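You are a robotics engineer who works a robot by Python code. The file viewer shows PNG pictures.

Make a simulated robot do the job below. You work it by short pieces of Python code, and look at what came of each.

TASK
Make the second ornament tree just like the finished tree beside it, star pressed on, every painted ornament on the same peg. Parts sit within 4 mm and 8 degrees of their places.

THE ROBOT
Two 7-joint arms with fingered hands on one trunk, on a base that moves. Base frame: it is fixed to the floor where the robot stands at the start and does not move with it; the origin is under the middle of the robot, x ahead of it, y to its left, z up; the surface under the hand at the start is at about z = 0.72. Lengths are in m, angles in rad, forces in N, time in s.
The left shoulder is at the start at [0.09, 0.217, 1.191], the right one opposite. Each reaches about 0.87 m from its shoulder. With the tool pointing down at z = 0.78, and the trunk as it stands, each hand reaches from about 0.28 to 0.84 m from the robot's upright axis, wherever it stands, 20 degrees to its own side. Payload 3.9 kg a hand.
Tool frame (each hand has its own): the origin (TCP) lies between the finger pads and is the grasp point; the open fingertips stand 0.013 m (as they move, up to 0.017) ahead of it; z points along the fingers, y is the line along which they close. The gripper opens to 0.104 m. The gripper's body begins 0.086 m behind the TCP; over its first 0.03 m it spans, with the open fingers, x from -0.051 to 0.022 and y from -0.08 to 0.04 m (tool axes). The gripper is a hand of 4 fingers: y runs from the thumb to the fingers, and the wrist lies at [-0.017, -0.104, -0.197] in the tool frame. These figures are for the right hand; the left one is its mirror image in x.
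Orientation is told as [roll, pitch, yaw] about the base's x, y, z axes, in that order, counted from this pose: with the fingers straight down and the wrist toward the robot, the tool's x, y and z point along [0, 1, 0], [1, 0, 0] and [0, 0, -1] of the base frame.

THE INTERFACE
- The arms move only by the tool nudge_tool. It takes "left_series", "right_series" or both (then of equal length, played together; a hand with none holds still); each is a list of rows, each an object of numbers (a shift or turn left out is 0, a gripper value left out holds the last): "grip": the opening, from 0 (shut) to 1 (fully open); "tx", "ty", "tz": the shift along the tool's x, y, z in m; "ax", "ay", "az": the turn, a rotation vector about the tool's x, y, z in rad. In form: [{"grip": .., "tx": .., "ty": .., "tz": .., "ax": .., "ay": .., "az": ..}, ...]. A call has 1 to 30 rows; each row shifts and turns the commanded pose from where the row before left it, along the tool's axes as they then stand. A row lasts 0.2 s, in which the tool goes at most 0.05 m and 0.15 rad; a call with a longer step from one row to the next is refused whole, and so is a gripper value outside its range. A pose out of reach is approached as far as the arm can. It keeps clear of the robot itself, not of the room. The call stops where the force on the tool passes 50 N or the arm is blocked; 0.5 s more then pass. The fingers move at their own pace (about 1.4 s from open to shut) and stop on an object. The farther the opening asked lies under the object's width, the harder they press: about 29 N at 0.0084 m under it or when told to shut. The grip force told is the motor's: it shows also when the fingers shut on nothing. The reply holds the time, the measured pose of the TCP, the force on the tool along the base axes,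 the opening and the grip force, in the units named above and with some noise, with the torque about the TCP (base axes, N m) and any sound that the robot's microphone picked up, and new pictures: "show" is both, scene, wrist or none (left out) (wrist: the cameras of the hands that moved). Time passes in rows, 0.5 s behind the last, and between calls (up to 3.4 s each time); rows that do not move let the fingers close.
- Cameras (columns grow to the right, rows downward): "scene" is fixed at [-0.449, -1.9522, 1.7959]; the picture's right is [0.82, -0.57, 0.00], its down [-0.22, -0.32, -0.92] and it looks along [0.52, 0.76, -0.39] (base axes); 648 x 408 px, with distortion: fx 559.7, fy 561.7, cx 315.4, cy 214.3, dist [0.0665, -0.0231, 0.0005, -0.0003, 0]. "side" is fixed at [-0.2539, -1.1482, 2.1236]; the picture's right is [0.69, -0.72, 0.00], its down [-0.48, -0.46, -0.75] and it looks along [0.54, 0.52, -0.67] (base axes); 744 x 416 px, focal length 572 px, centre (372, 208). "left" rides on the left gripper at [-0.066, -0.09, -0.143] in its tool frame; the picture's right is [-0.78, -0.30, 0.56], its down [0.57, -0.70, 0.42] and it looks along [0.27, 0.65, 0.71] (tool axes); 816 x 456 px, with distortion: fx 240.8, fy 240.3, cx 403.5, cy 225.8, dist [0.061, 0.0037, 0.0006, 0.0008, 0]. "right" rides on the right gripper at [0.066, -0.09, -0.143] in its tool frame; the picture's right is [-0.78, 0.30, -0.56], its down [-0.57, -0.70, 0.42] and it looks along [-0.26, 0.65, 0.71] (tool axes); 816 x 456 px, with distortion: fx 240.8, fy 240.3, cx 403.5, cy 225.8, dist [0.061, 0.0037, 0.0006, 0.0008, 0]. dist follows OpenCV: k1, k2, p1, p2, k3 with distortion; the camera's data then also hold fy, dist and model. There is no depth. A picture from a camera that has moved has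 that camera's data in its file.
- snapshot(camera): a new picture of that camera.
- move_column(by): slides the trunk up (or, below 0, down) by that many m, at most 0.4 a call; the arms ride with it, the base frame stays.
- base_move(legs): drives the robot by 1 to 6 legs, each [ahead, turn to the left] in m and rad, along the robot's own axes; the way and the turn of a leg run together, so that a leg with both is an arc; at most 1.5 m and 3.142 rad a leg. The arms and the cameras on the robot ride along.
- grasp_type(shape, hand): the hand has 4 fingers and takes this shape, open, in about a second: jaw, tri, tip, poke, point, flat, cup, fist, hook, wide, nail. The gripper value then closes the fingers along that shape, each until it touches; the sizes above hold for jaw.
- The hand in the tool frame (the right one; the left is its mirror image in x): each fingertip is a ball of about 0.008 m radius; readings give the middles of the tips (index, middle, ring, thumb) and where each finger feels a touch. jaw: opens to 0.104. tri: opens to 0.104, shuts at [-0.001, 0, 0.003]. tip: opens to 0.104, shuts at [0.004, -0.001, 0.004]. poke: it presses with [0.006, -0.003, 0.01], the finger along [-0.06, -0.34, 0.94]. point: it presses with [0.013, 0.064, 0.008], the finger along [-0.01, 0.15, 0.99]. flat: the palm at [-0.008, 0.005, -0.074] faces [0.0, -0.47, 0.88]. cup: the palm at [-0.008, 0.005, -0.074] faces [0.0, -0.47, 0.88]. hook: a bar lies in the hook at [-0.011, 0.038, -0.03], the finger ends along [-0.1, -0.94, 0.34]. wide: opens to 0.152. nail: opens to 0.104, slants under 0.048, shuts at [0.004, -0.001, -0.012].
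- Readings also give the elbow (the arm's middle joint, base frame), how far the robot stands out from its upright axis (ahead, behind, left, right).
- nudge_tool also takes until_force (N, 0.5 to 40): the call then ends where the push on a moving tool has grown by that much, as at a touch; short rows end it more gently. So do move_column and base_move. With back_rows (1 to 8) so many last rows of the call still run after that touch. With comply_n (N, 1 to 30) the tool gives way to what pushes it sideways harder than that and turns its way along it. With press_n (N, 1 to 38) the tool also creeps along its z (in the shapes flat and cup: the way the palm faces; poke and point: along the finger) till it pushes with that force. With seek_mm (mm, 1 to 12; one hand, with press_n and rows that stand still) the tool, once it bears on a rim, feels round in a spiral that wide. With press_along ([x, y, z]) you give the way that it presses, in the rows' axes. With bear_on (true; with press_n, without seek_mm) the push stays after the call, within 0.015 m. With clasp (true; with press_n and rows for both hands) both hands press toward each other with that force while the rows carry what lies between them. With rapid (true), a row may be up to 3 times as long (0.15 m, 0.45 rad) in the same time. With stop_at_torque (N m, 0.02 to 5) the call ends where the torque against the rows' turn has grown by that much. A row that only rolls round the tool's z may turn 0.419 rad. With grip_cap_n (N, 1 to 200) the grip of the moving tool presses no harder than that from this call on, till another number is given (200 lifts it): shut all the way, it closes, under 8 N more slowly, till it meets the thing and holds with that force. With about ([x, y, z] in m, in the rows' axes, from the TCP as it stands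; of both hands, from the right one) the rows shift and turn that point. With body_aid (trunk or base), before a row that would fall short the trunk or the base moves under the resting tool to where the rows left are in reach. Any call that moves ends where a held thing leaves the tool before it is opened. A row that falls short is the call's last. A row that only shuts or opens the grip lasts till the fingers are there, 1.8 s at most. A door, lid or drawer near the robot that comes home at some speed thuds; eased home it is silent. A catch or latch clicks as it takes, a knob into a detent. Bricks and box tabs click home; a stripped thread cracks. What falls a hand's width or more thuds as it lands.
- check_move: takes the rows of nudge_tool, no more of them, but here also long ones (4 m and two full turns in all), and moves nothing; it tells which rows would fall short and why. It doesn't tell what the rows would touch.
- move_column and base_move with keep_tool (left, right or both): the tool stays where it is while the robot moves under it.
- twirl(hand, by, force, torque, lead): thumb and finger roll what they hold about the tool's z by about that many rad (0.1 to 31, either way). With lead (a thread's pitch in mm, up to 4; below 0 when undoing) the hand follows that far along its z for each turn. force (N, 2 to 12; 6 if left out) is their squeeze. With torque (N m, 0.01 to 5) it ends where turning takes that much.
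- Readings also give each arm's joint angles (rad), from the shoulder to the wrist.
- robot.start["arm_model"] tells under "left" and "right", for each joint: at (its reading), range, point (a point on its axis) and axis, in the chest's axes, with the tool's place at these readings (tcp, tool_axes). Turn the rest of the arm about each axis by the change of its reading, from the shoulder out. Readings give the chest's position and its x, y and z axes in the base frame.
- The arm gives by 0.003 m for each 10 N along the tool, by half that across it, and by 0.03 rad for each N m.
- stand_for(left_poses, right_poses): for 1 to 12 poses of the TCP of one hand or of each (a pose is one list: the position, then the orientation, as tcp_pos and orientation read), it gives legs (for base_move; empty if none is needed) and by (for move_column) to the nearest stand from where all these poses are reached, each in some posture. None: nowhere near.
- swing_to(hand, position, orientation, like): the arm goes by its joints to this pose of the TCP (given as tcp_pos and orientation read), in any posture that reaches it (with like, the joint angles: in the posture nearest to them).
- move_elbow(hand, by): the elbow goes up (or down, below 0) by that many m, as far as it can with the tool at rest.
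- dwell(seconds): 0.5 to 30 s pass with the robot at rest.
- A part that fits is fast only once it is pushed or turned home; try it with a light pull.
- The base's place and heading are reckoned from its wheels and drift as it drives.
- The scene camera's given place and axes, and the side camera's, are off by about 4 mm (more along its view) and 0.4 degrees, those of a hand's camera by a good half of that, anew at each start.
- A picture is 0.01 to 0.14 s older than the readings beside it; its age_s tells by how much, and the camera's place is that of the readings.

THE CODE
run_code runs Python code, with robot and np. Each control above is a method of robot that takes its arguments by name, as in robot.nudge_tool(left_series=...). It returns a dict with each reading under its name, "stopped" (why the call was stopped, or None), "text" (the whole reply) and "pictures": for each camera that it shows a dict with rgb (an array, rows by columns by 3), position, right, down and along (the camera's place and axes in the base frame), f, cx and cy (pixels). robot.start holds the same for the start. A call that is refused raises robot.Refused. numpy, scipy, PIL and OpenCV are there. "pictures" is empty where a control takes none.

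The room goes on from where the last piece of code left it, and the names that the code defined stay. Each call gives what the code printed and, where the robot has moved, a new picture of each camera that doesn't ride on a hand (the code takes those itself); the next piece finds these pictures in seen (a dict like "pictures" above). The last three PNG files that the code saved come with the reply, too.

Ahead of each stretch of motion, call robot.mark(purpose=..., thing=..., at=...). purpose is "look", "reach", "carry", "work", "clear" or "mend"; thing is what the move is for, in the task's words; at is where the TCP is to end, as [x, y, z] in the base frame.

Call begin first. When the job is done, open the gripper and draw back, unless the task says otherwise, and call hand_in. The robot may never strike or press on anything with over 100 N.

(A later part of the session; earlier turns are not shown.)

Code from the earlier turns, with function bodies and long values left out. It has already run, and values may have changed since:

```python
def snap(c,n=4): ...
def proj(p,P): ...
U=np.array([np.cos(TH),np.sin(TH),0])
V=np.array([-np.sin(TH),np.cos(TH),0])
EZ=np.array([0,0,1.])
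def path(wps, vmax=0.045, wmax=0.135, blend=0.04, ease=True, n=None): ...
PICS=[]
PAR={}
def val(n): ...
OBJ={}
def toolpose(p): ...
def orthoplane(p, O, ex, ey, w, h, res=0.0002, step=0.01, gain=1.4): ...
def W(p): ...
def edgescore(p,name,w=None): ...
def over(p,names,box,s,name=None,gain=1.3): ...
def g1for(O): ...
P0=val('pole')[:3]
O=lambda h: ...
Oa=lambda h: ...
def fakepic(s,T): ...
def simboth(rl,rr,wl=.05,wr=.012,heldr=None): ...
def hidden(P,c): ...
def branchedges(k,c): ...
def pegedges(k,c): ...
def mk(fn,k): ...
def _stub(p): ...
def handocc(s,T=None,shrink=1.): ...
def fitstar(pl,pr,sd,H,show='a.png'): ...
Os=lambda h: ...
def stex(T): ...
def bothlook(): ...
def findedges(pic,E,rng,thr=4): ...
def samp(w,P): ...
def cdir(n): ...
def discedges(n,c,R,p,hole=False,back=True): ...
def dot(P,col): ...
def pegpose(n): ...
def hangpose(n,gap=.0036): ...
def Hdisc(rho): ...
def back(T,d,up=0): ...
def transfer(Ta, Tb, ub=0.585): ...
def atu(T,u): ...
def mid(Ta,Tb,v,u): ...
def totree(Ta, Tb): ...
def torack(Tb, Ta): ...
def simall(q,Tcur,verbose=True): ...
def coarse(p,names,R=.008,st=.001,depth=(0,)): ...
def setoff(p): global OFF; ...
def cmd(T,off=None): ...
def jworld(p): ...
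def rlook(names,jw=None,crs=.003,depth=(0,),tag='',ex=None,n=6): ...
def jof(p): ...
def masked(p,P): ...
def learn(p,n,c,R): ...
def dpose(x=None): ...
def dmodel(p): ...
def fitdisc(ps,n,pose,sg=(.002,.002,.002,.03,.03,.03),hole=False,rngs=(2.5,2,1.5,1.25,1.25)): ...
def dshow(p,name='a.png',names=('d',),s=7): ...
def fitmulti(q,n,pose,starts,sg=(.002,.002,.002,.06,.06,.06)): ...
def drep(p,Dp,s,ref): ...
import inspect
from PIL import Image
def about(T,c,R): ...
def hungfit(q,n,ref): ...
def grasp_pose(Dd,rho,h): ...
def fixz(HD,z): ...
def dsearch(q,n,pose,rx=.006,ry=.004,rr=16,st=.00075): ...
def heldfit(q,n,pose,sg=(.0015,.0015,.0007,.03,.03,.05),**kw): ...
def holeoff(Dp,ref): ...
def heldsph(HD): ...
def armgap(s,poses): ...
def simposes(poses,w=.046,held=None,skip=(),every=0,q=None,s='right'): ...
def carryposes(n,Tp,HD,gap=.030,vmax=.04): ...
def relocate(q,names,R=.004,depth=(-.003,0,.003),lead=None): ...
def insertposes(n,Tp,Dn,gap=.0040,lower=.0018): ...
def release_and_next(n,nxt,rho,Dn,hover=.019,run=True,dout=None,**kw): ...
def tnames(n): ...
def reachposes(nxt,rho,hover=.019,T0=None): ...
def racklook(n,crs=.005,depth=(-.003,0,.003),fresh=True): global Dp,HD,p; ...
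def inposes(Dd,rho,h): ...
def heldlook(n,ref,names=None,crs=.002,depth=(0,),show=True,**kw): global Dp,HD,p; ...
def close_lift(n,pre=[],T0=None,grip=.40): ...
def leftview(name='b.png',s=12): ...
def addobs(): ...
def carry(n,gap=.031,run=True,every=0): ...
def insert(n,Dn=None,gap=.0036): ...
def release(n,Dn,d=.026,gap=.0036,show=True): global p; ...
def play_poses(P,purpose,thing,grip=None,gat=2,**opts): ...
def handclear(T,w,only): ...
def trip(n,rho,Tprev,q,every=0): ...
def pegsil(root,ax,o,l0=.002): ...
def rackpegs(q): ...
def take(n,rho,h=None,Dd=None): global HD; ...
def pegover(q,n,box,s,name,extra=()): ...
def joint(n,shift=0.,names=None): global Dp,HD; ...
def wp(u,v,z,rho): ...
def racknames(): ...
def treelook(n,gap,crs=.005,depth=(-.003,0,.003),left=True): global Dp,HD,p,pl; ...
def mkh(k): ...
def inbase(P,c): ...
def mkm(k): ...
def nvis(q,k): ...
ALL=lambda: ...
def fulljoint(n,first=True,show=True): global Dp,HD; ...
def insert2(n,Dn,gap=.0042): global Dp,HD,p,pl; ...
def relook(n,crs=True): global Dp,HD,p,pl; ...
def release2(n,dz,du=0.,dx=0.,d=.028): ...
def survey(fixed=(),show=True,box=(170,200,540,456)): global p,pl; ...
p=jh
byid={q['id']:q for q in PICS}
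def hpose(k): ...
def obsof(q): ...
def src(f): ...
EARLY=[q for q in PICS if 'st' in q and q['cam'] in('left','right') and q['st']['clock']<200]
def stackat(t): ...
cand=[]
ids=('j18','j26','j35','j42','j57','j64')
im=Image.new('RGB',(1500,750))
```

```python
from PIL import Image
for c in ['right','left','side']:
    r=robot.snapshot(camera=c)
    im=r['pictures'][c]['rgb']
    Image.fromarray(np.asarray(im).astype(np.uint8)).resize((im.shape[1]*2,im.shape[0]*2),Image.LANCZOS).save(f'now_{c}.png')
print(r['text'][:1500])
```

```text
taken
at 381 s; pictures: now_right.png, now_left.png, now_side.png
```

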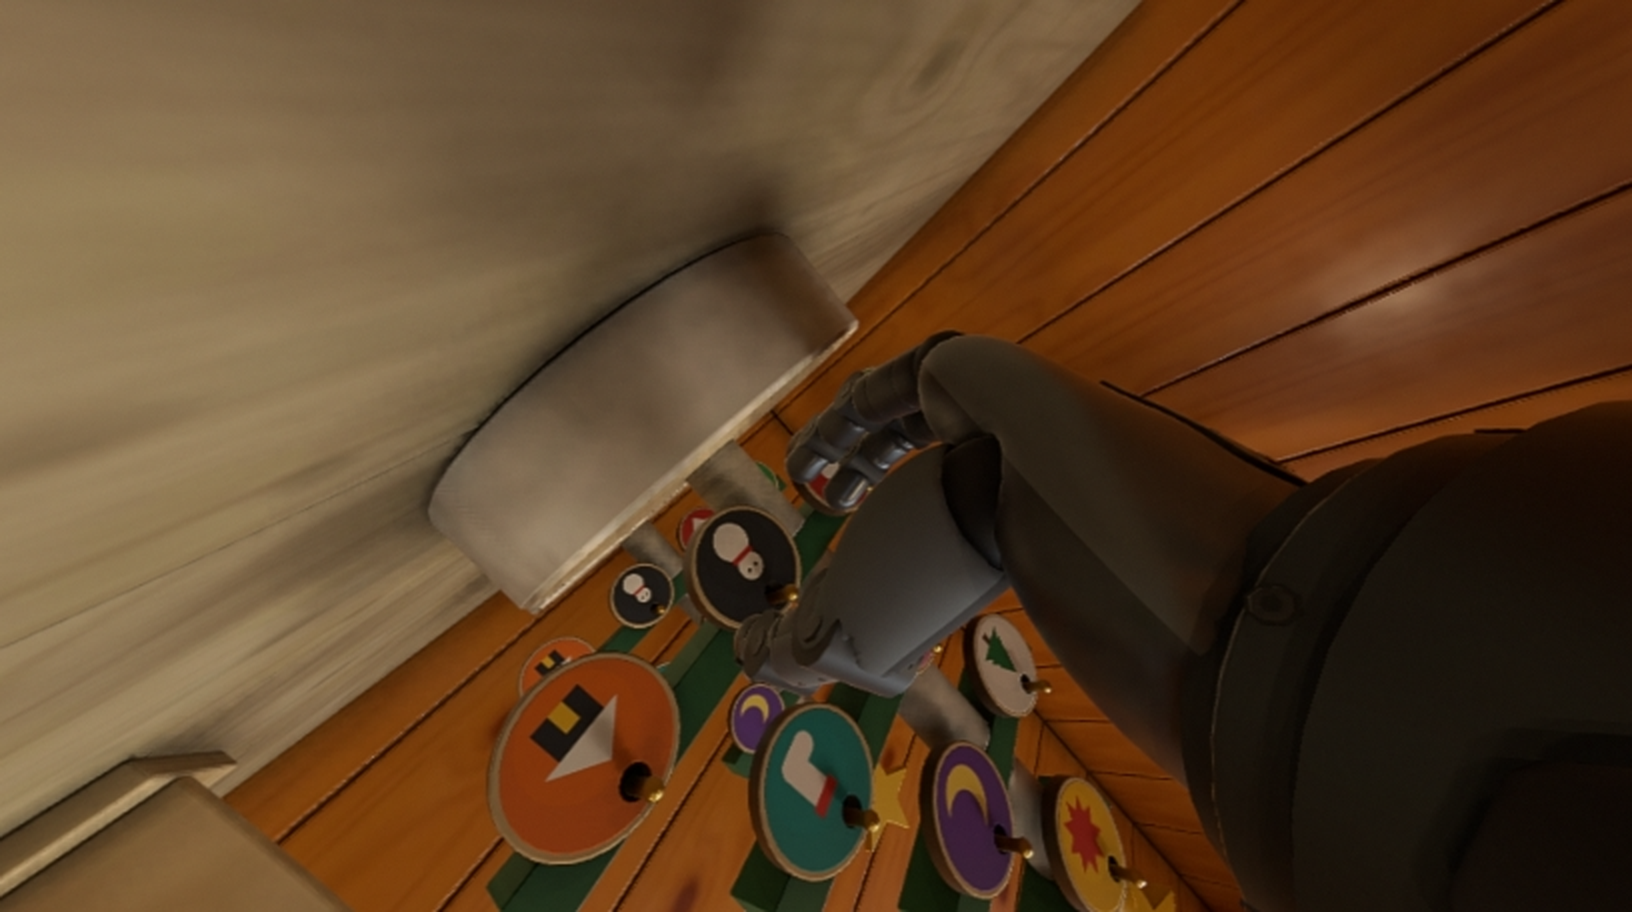

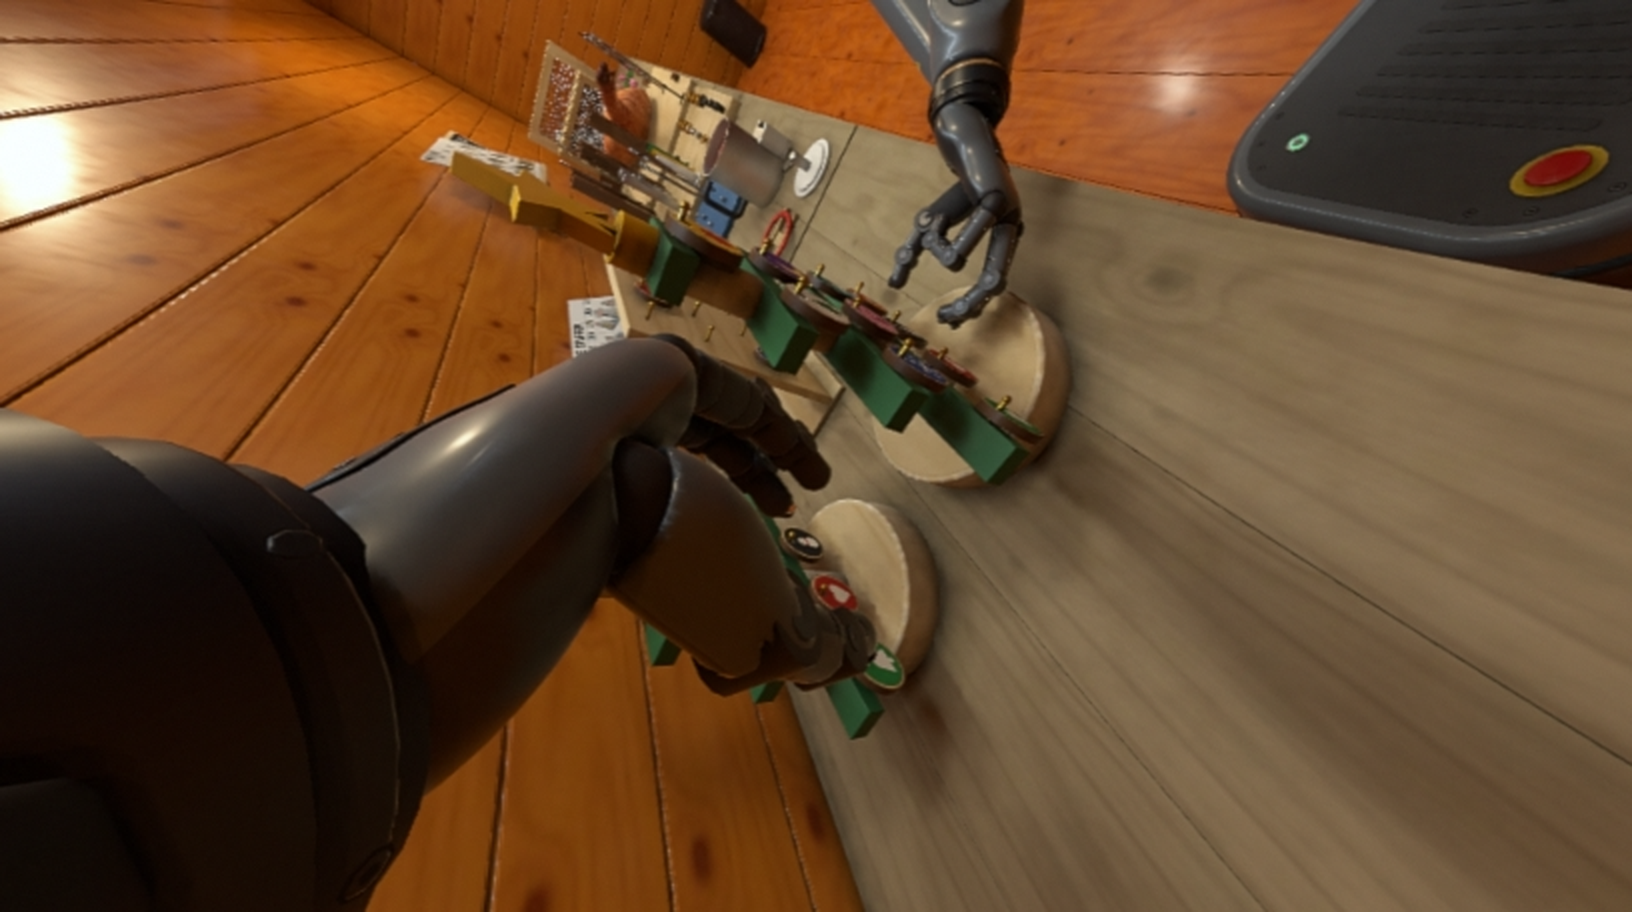

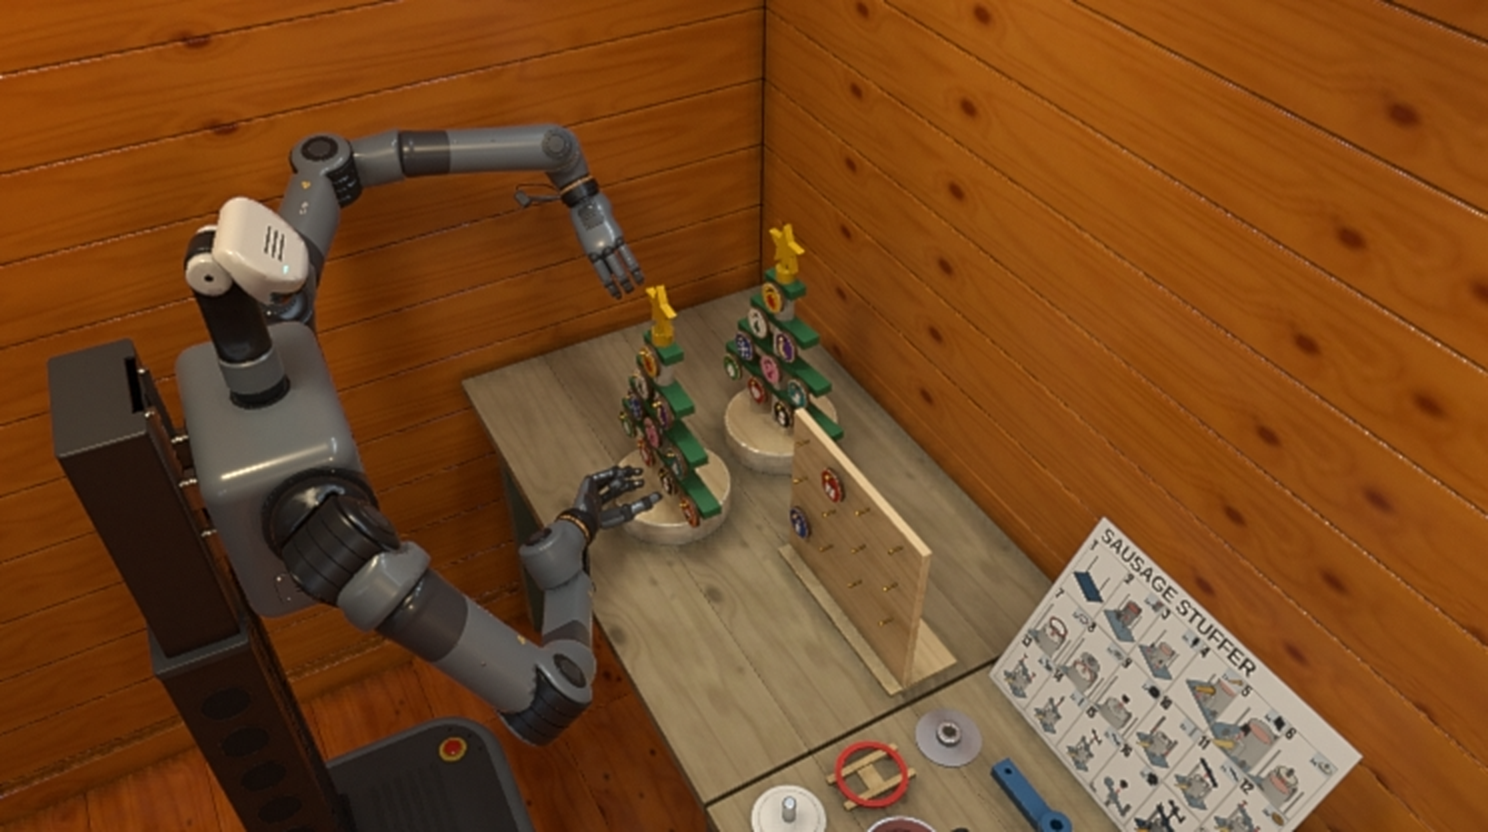

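```python
T0=toolpose(p); w=[T0,(T0[0]-U*.035+EZ*.012,T0[1]),wp(.50,-.06,.92,160)]
P=[cmd(T) for T in path(w,vmax=.04,blend=.03)]
r=play_poses(P,'clear','ornament tree',grip=.85,gat=2)
try: print(r['text'][:1200])
except Exception as e: print(r)
for c in ['right','left']:
    q=snap(c,4); im=q['rgb']
    Image.fromarray(im).resize((im.shape[1]*2,im.shape[0]*2),Image.LANCZOS).save(f'now_{c}.png')
q=snap('side',8); Image.fromarray(q['rgb'][95:285,280:480]).resize((1200,1140),Image.LANCZOS).save('now_side.png')
```

```text
vs plan mm [-2.1  0.8  0.3] deg [-0.   0.  -0.1]
right uvz [ 0.4959 -0.0519  0.9225] F [-0.8, 0.4, 0.1] T [0.04, 0.01, -0.02] w 0.0869 ff 0.1 q [ 0.47  1.14 -1.4   2.3  -1.   -0.74 -0.01] elb [ 0.22 -0.47  1.05] chz 1.1716
  t 382.4 stopped: None right joints allow a turn about the tool's z of: [3.142, -1.571]
clock: 382.4
left_tcp_pos: [0.7373, 0.0823, 1.0307]
left_orientation: [0.358, 0.0, -2.016]
left_wrist_force: [-0.4, -0.2, 0.4]
left_torque: [0.0, 0.01, 0.03]
left_width: 0.05
left_finger_force: 0.0
left_shape: jaw
left_fingertips: [[-0.0103, 0.0333, 0.004], [0.0106, 0.0336, 0.0042], [0.0319, 0.0327, -0.0003], [-0.0002, -0.0347, 0.0032]]
left_joint angles: [1.456, 1.491, -1.389, 1.511, 2.431, -1.14, -1.628]
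left_elbow: [0.4168, 0.3475, 1.2548]
right_tcp_pos: [0.4569, -0.2045, 0.9225]
right_orientation: [-1.573, 0.348, 1.268]
right_wrist_force: [-0.8, 0.4, 0.1]
right_torque: [0.04, 0.01, -0.02]
right_width: 0.0869
right_finger_force: 0.1
right_shape: tri
right_fingertips: [[0.0122, 0.0523, 0.0044], [-0.0106, 0.0514, 0.0041], [-0.0297, -0.0078, -0.0543], [-0.0002, -0.0538, 0.0021]]
right_joint angles: [0.466, 1.138, -1.405, 2.295, -0.997, -0.737, -0.01]
right_elbow: [0.0702, -0.5242, 1.0503]
right joints allow a turn about the tool's z of: [3.142, -1.571]
trunk travel left (down, up): [-0.625, 0.315]
robot x, y, heading: [0.0505, -0.0219, -0.334]
stands out: [0.651, 0.238, 0.537, 0.53]
chest position: [0.0516, -0.022, 1.1716]
chest axes: [[0.9446, -0.3282, 0.0], [0.3282, 0.9446, 0.0],
at 382 s; pictures: scene, side, now_right.png, now_left.png, now_side.png
```

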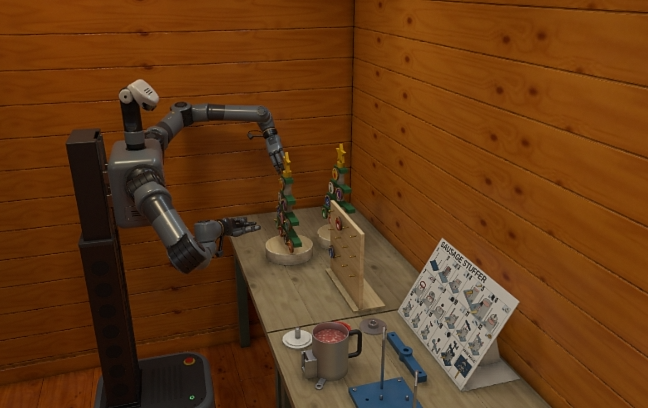

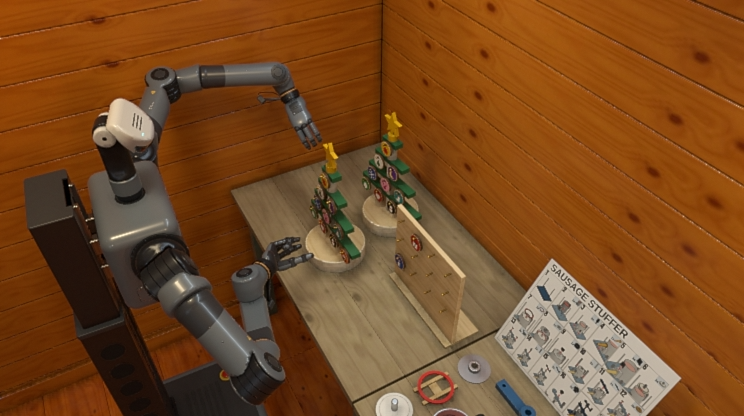

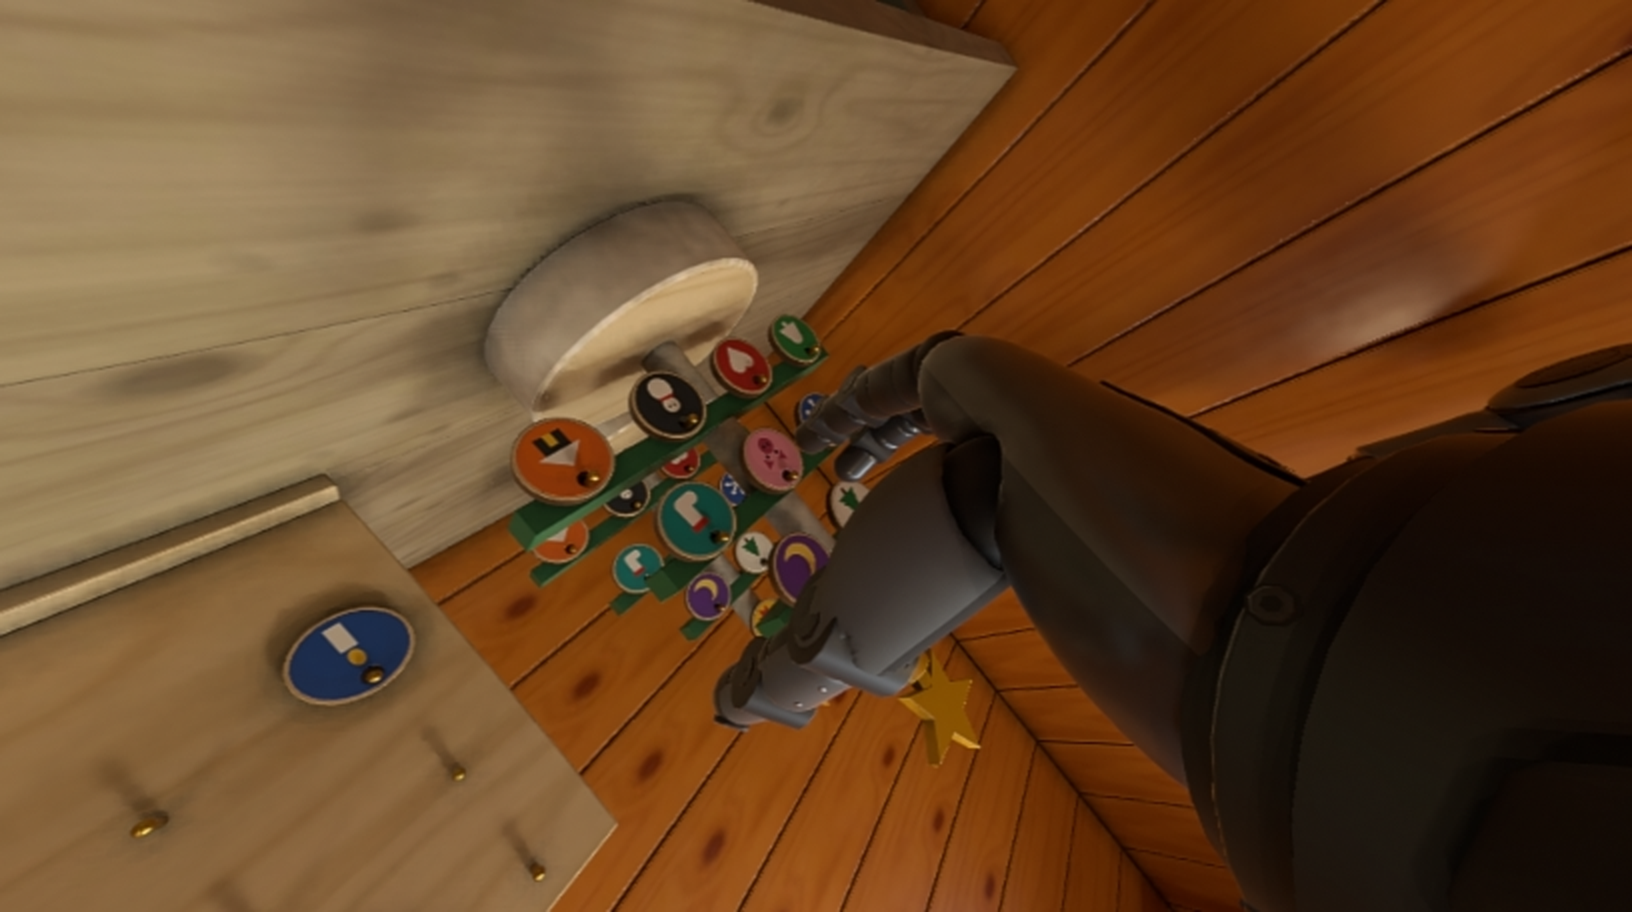

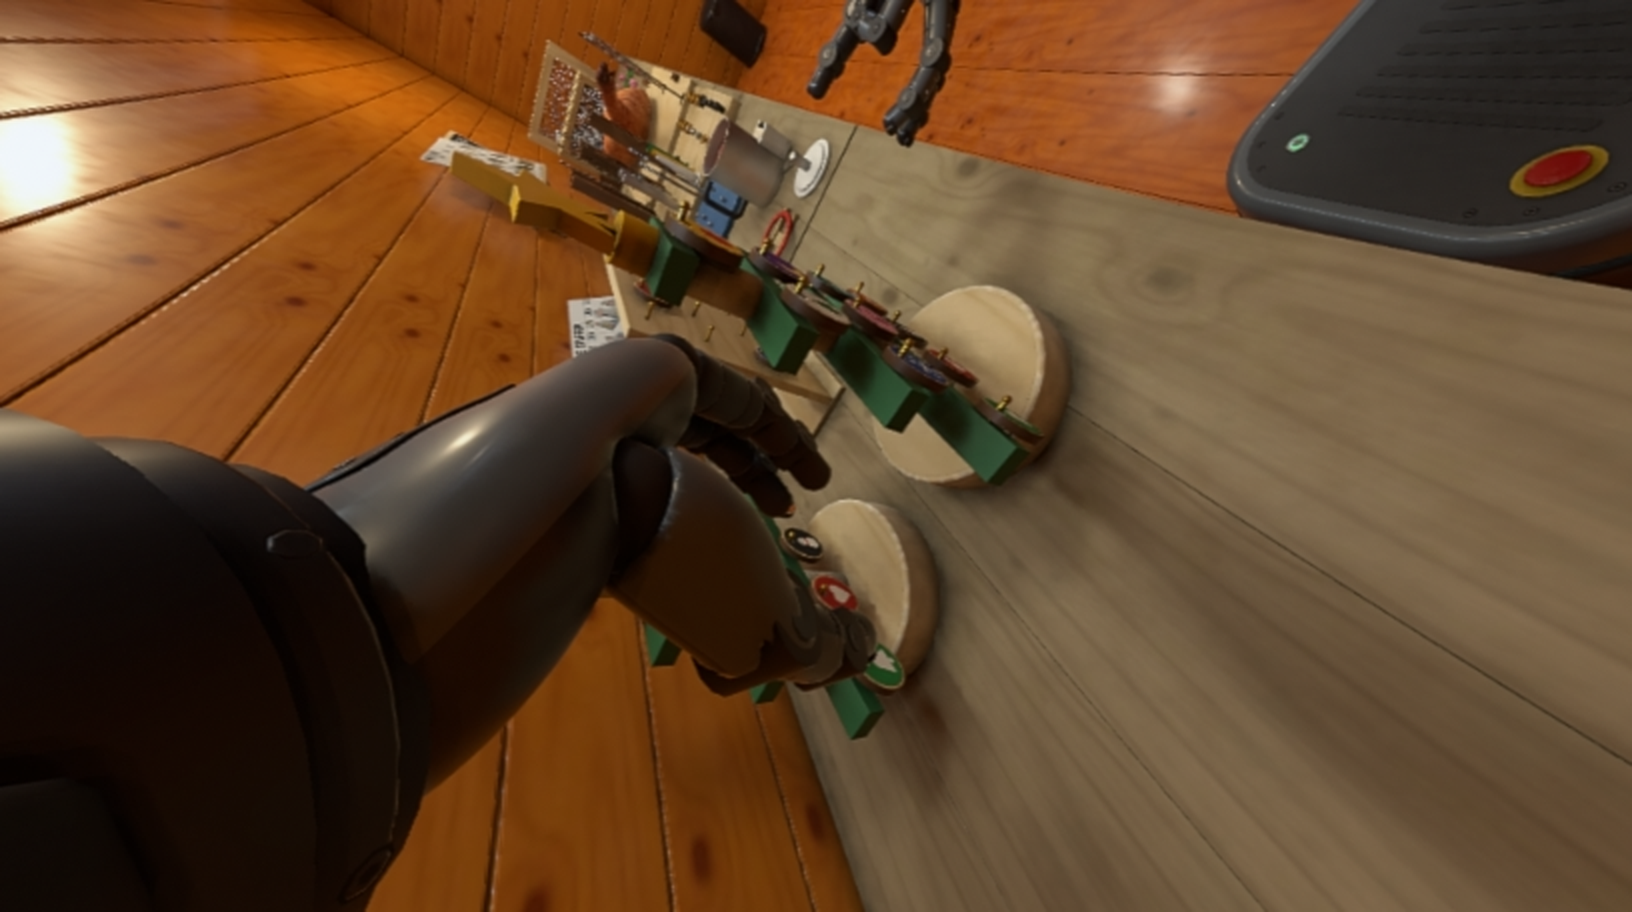

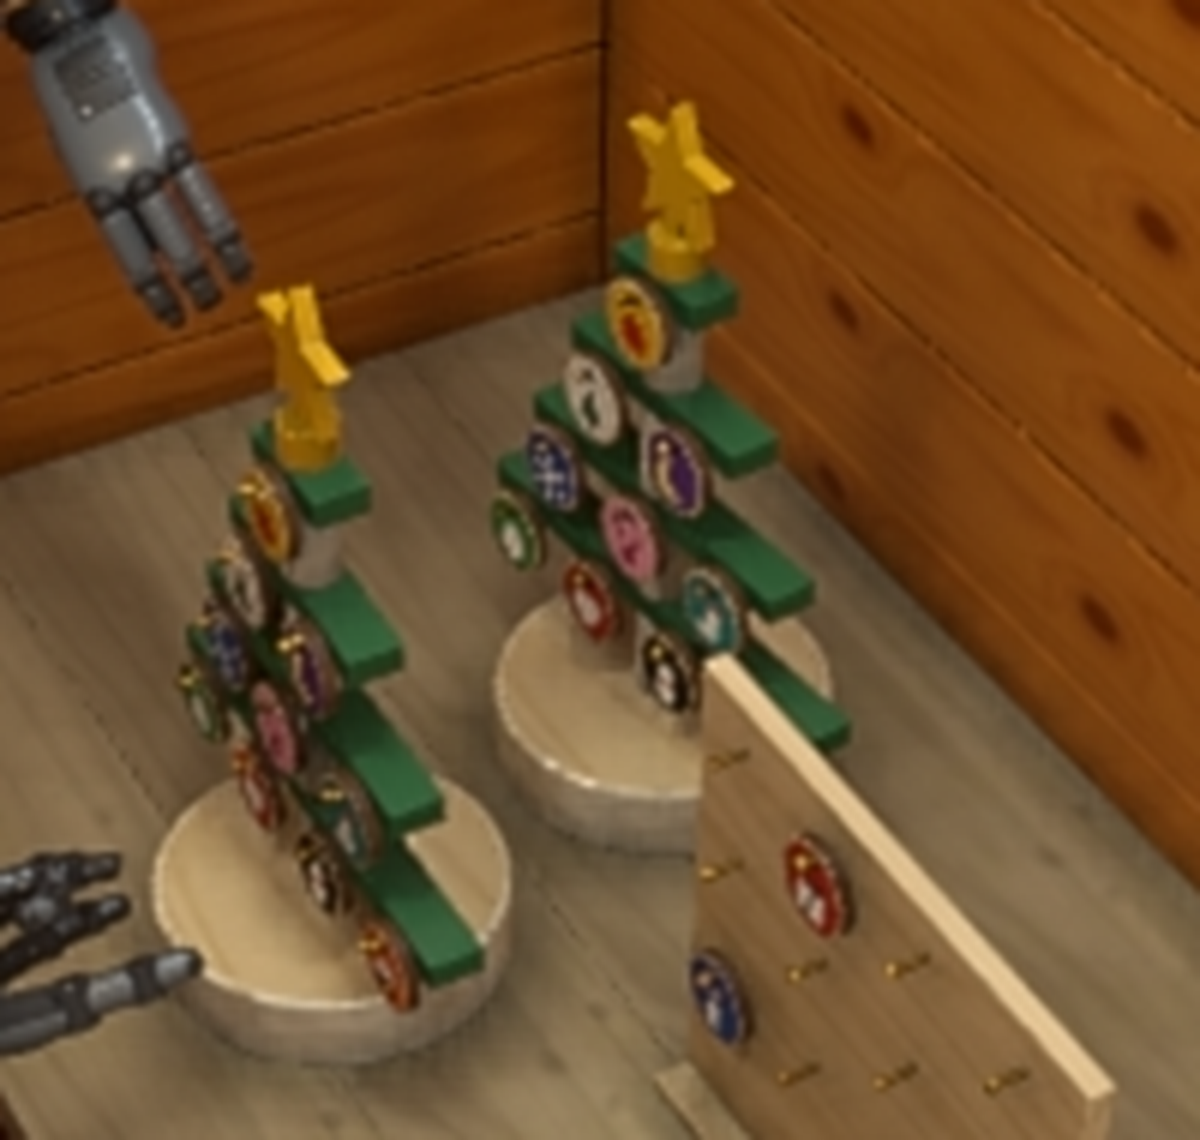

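Request:
hand_in()

```text
Handed in.
```

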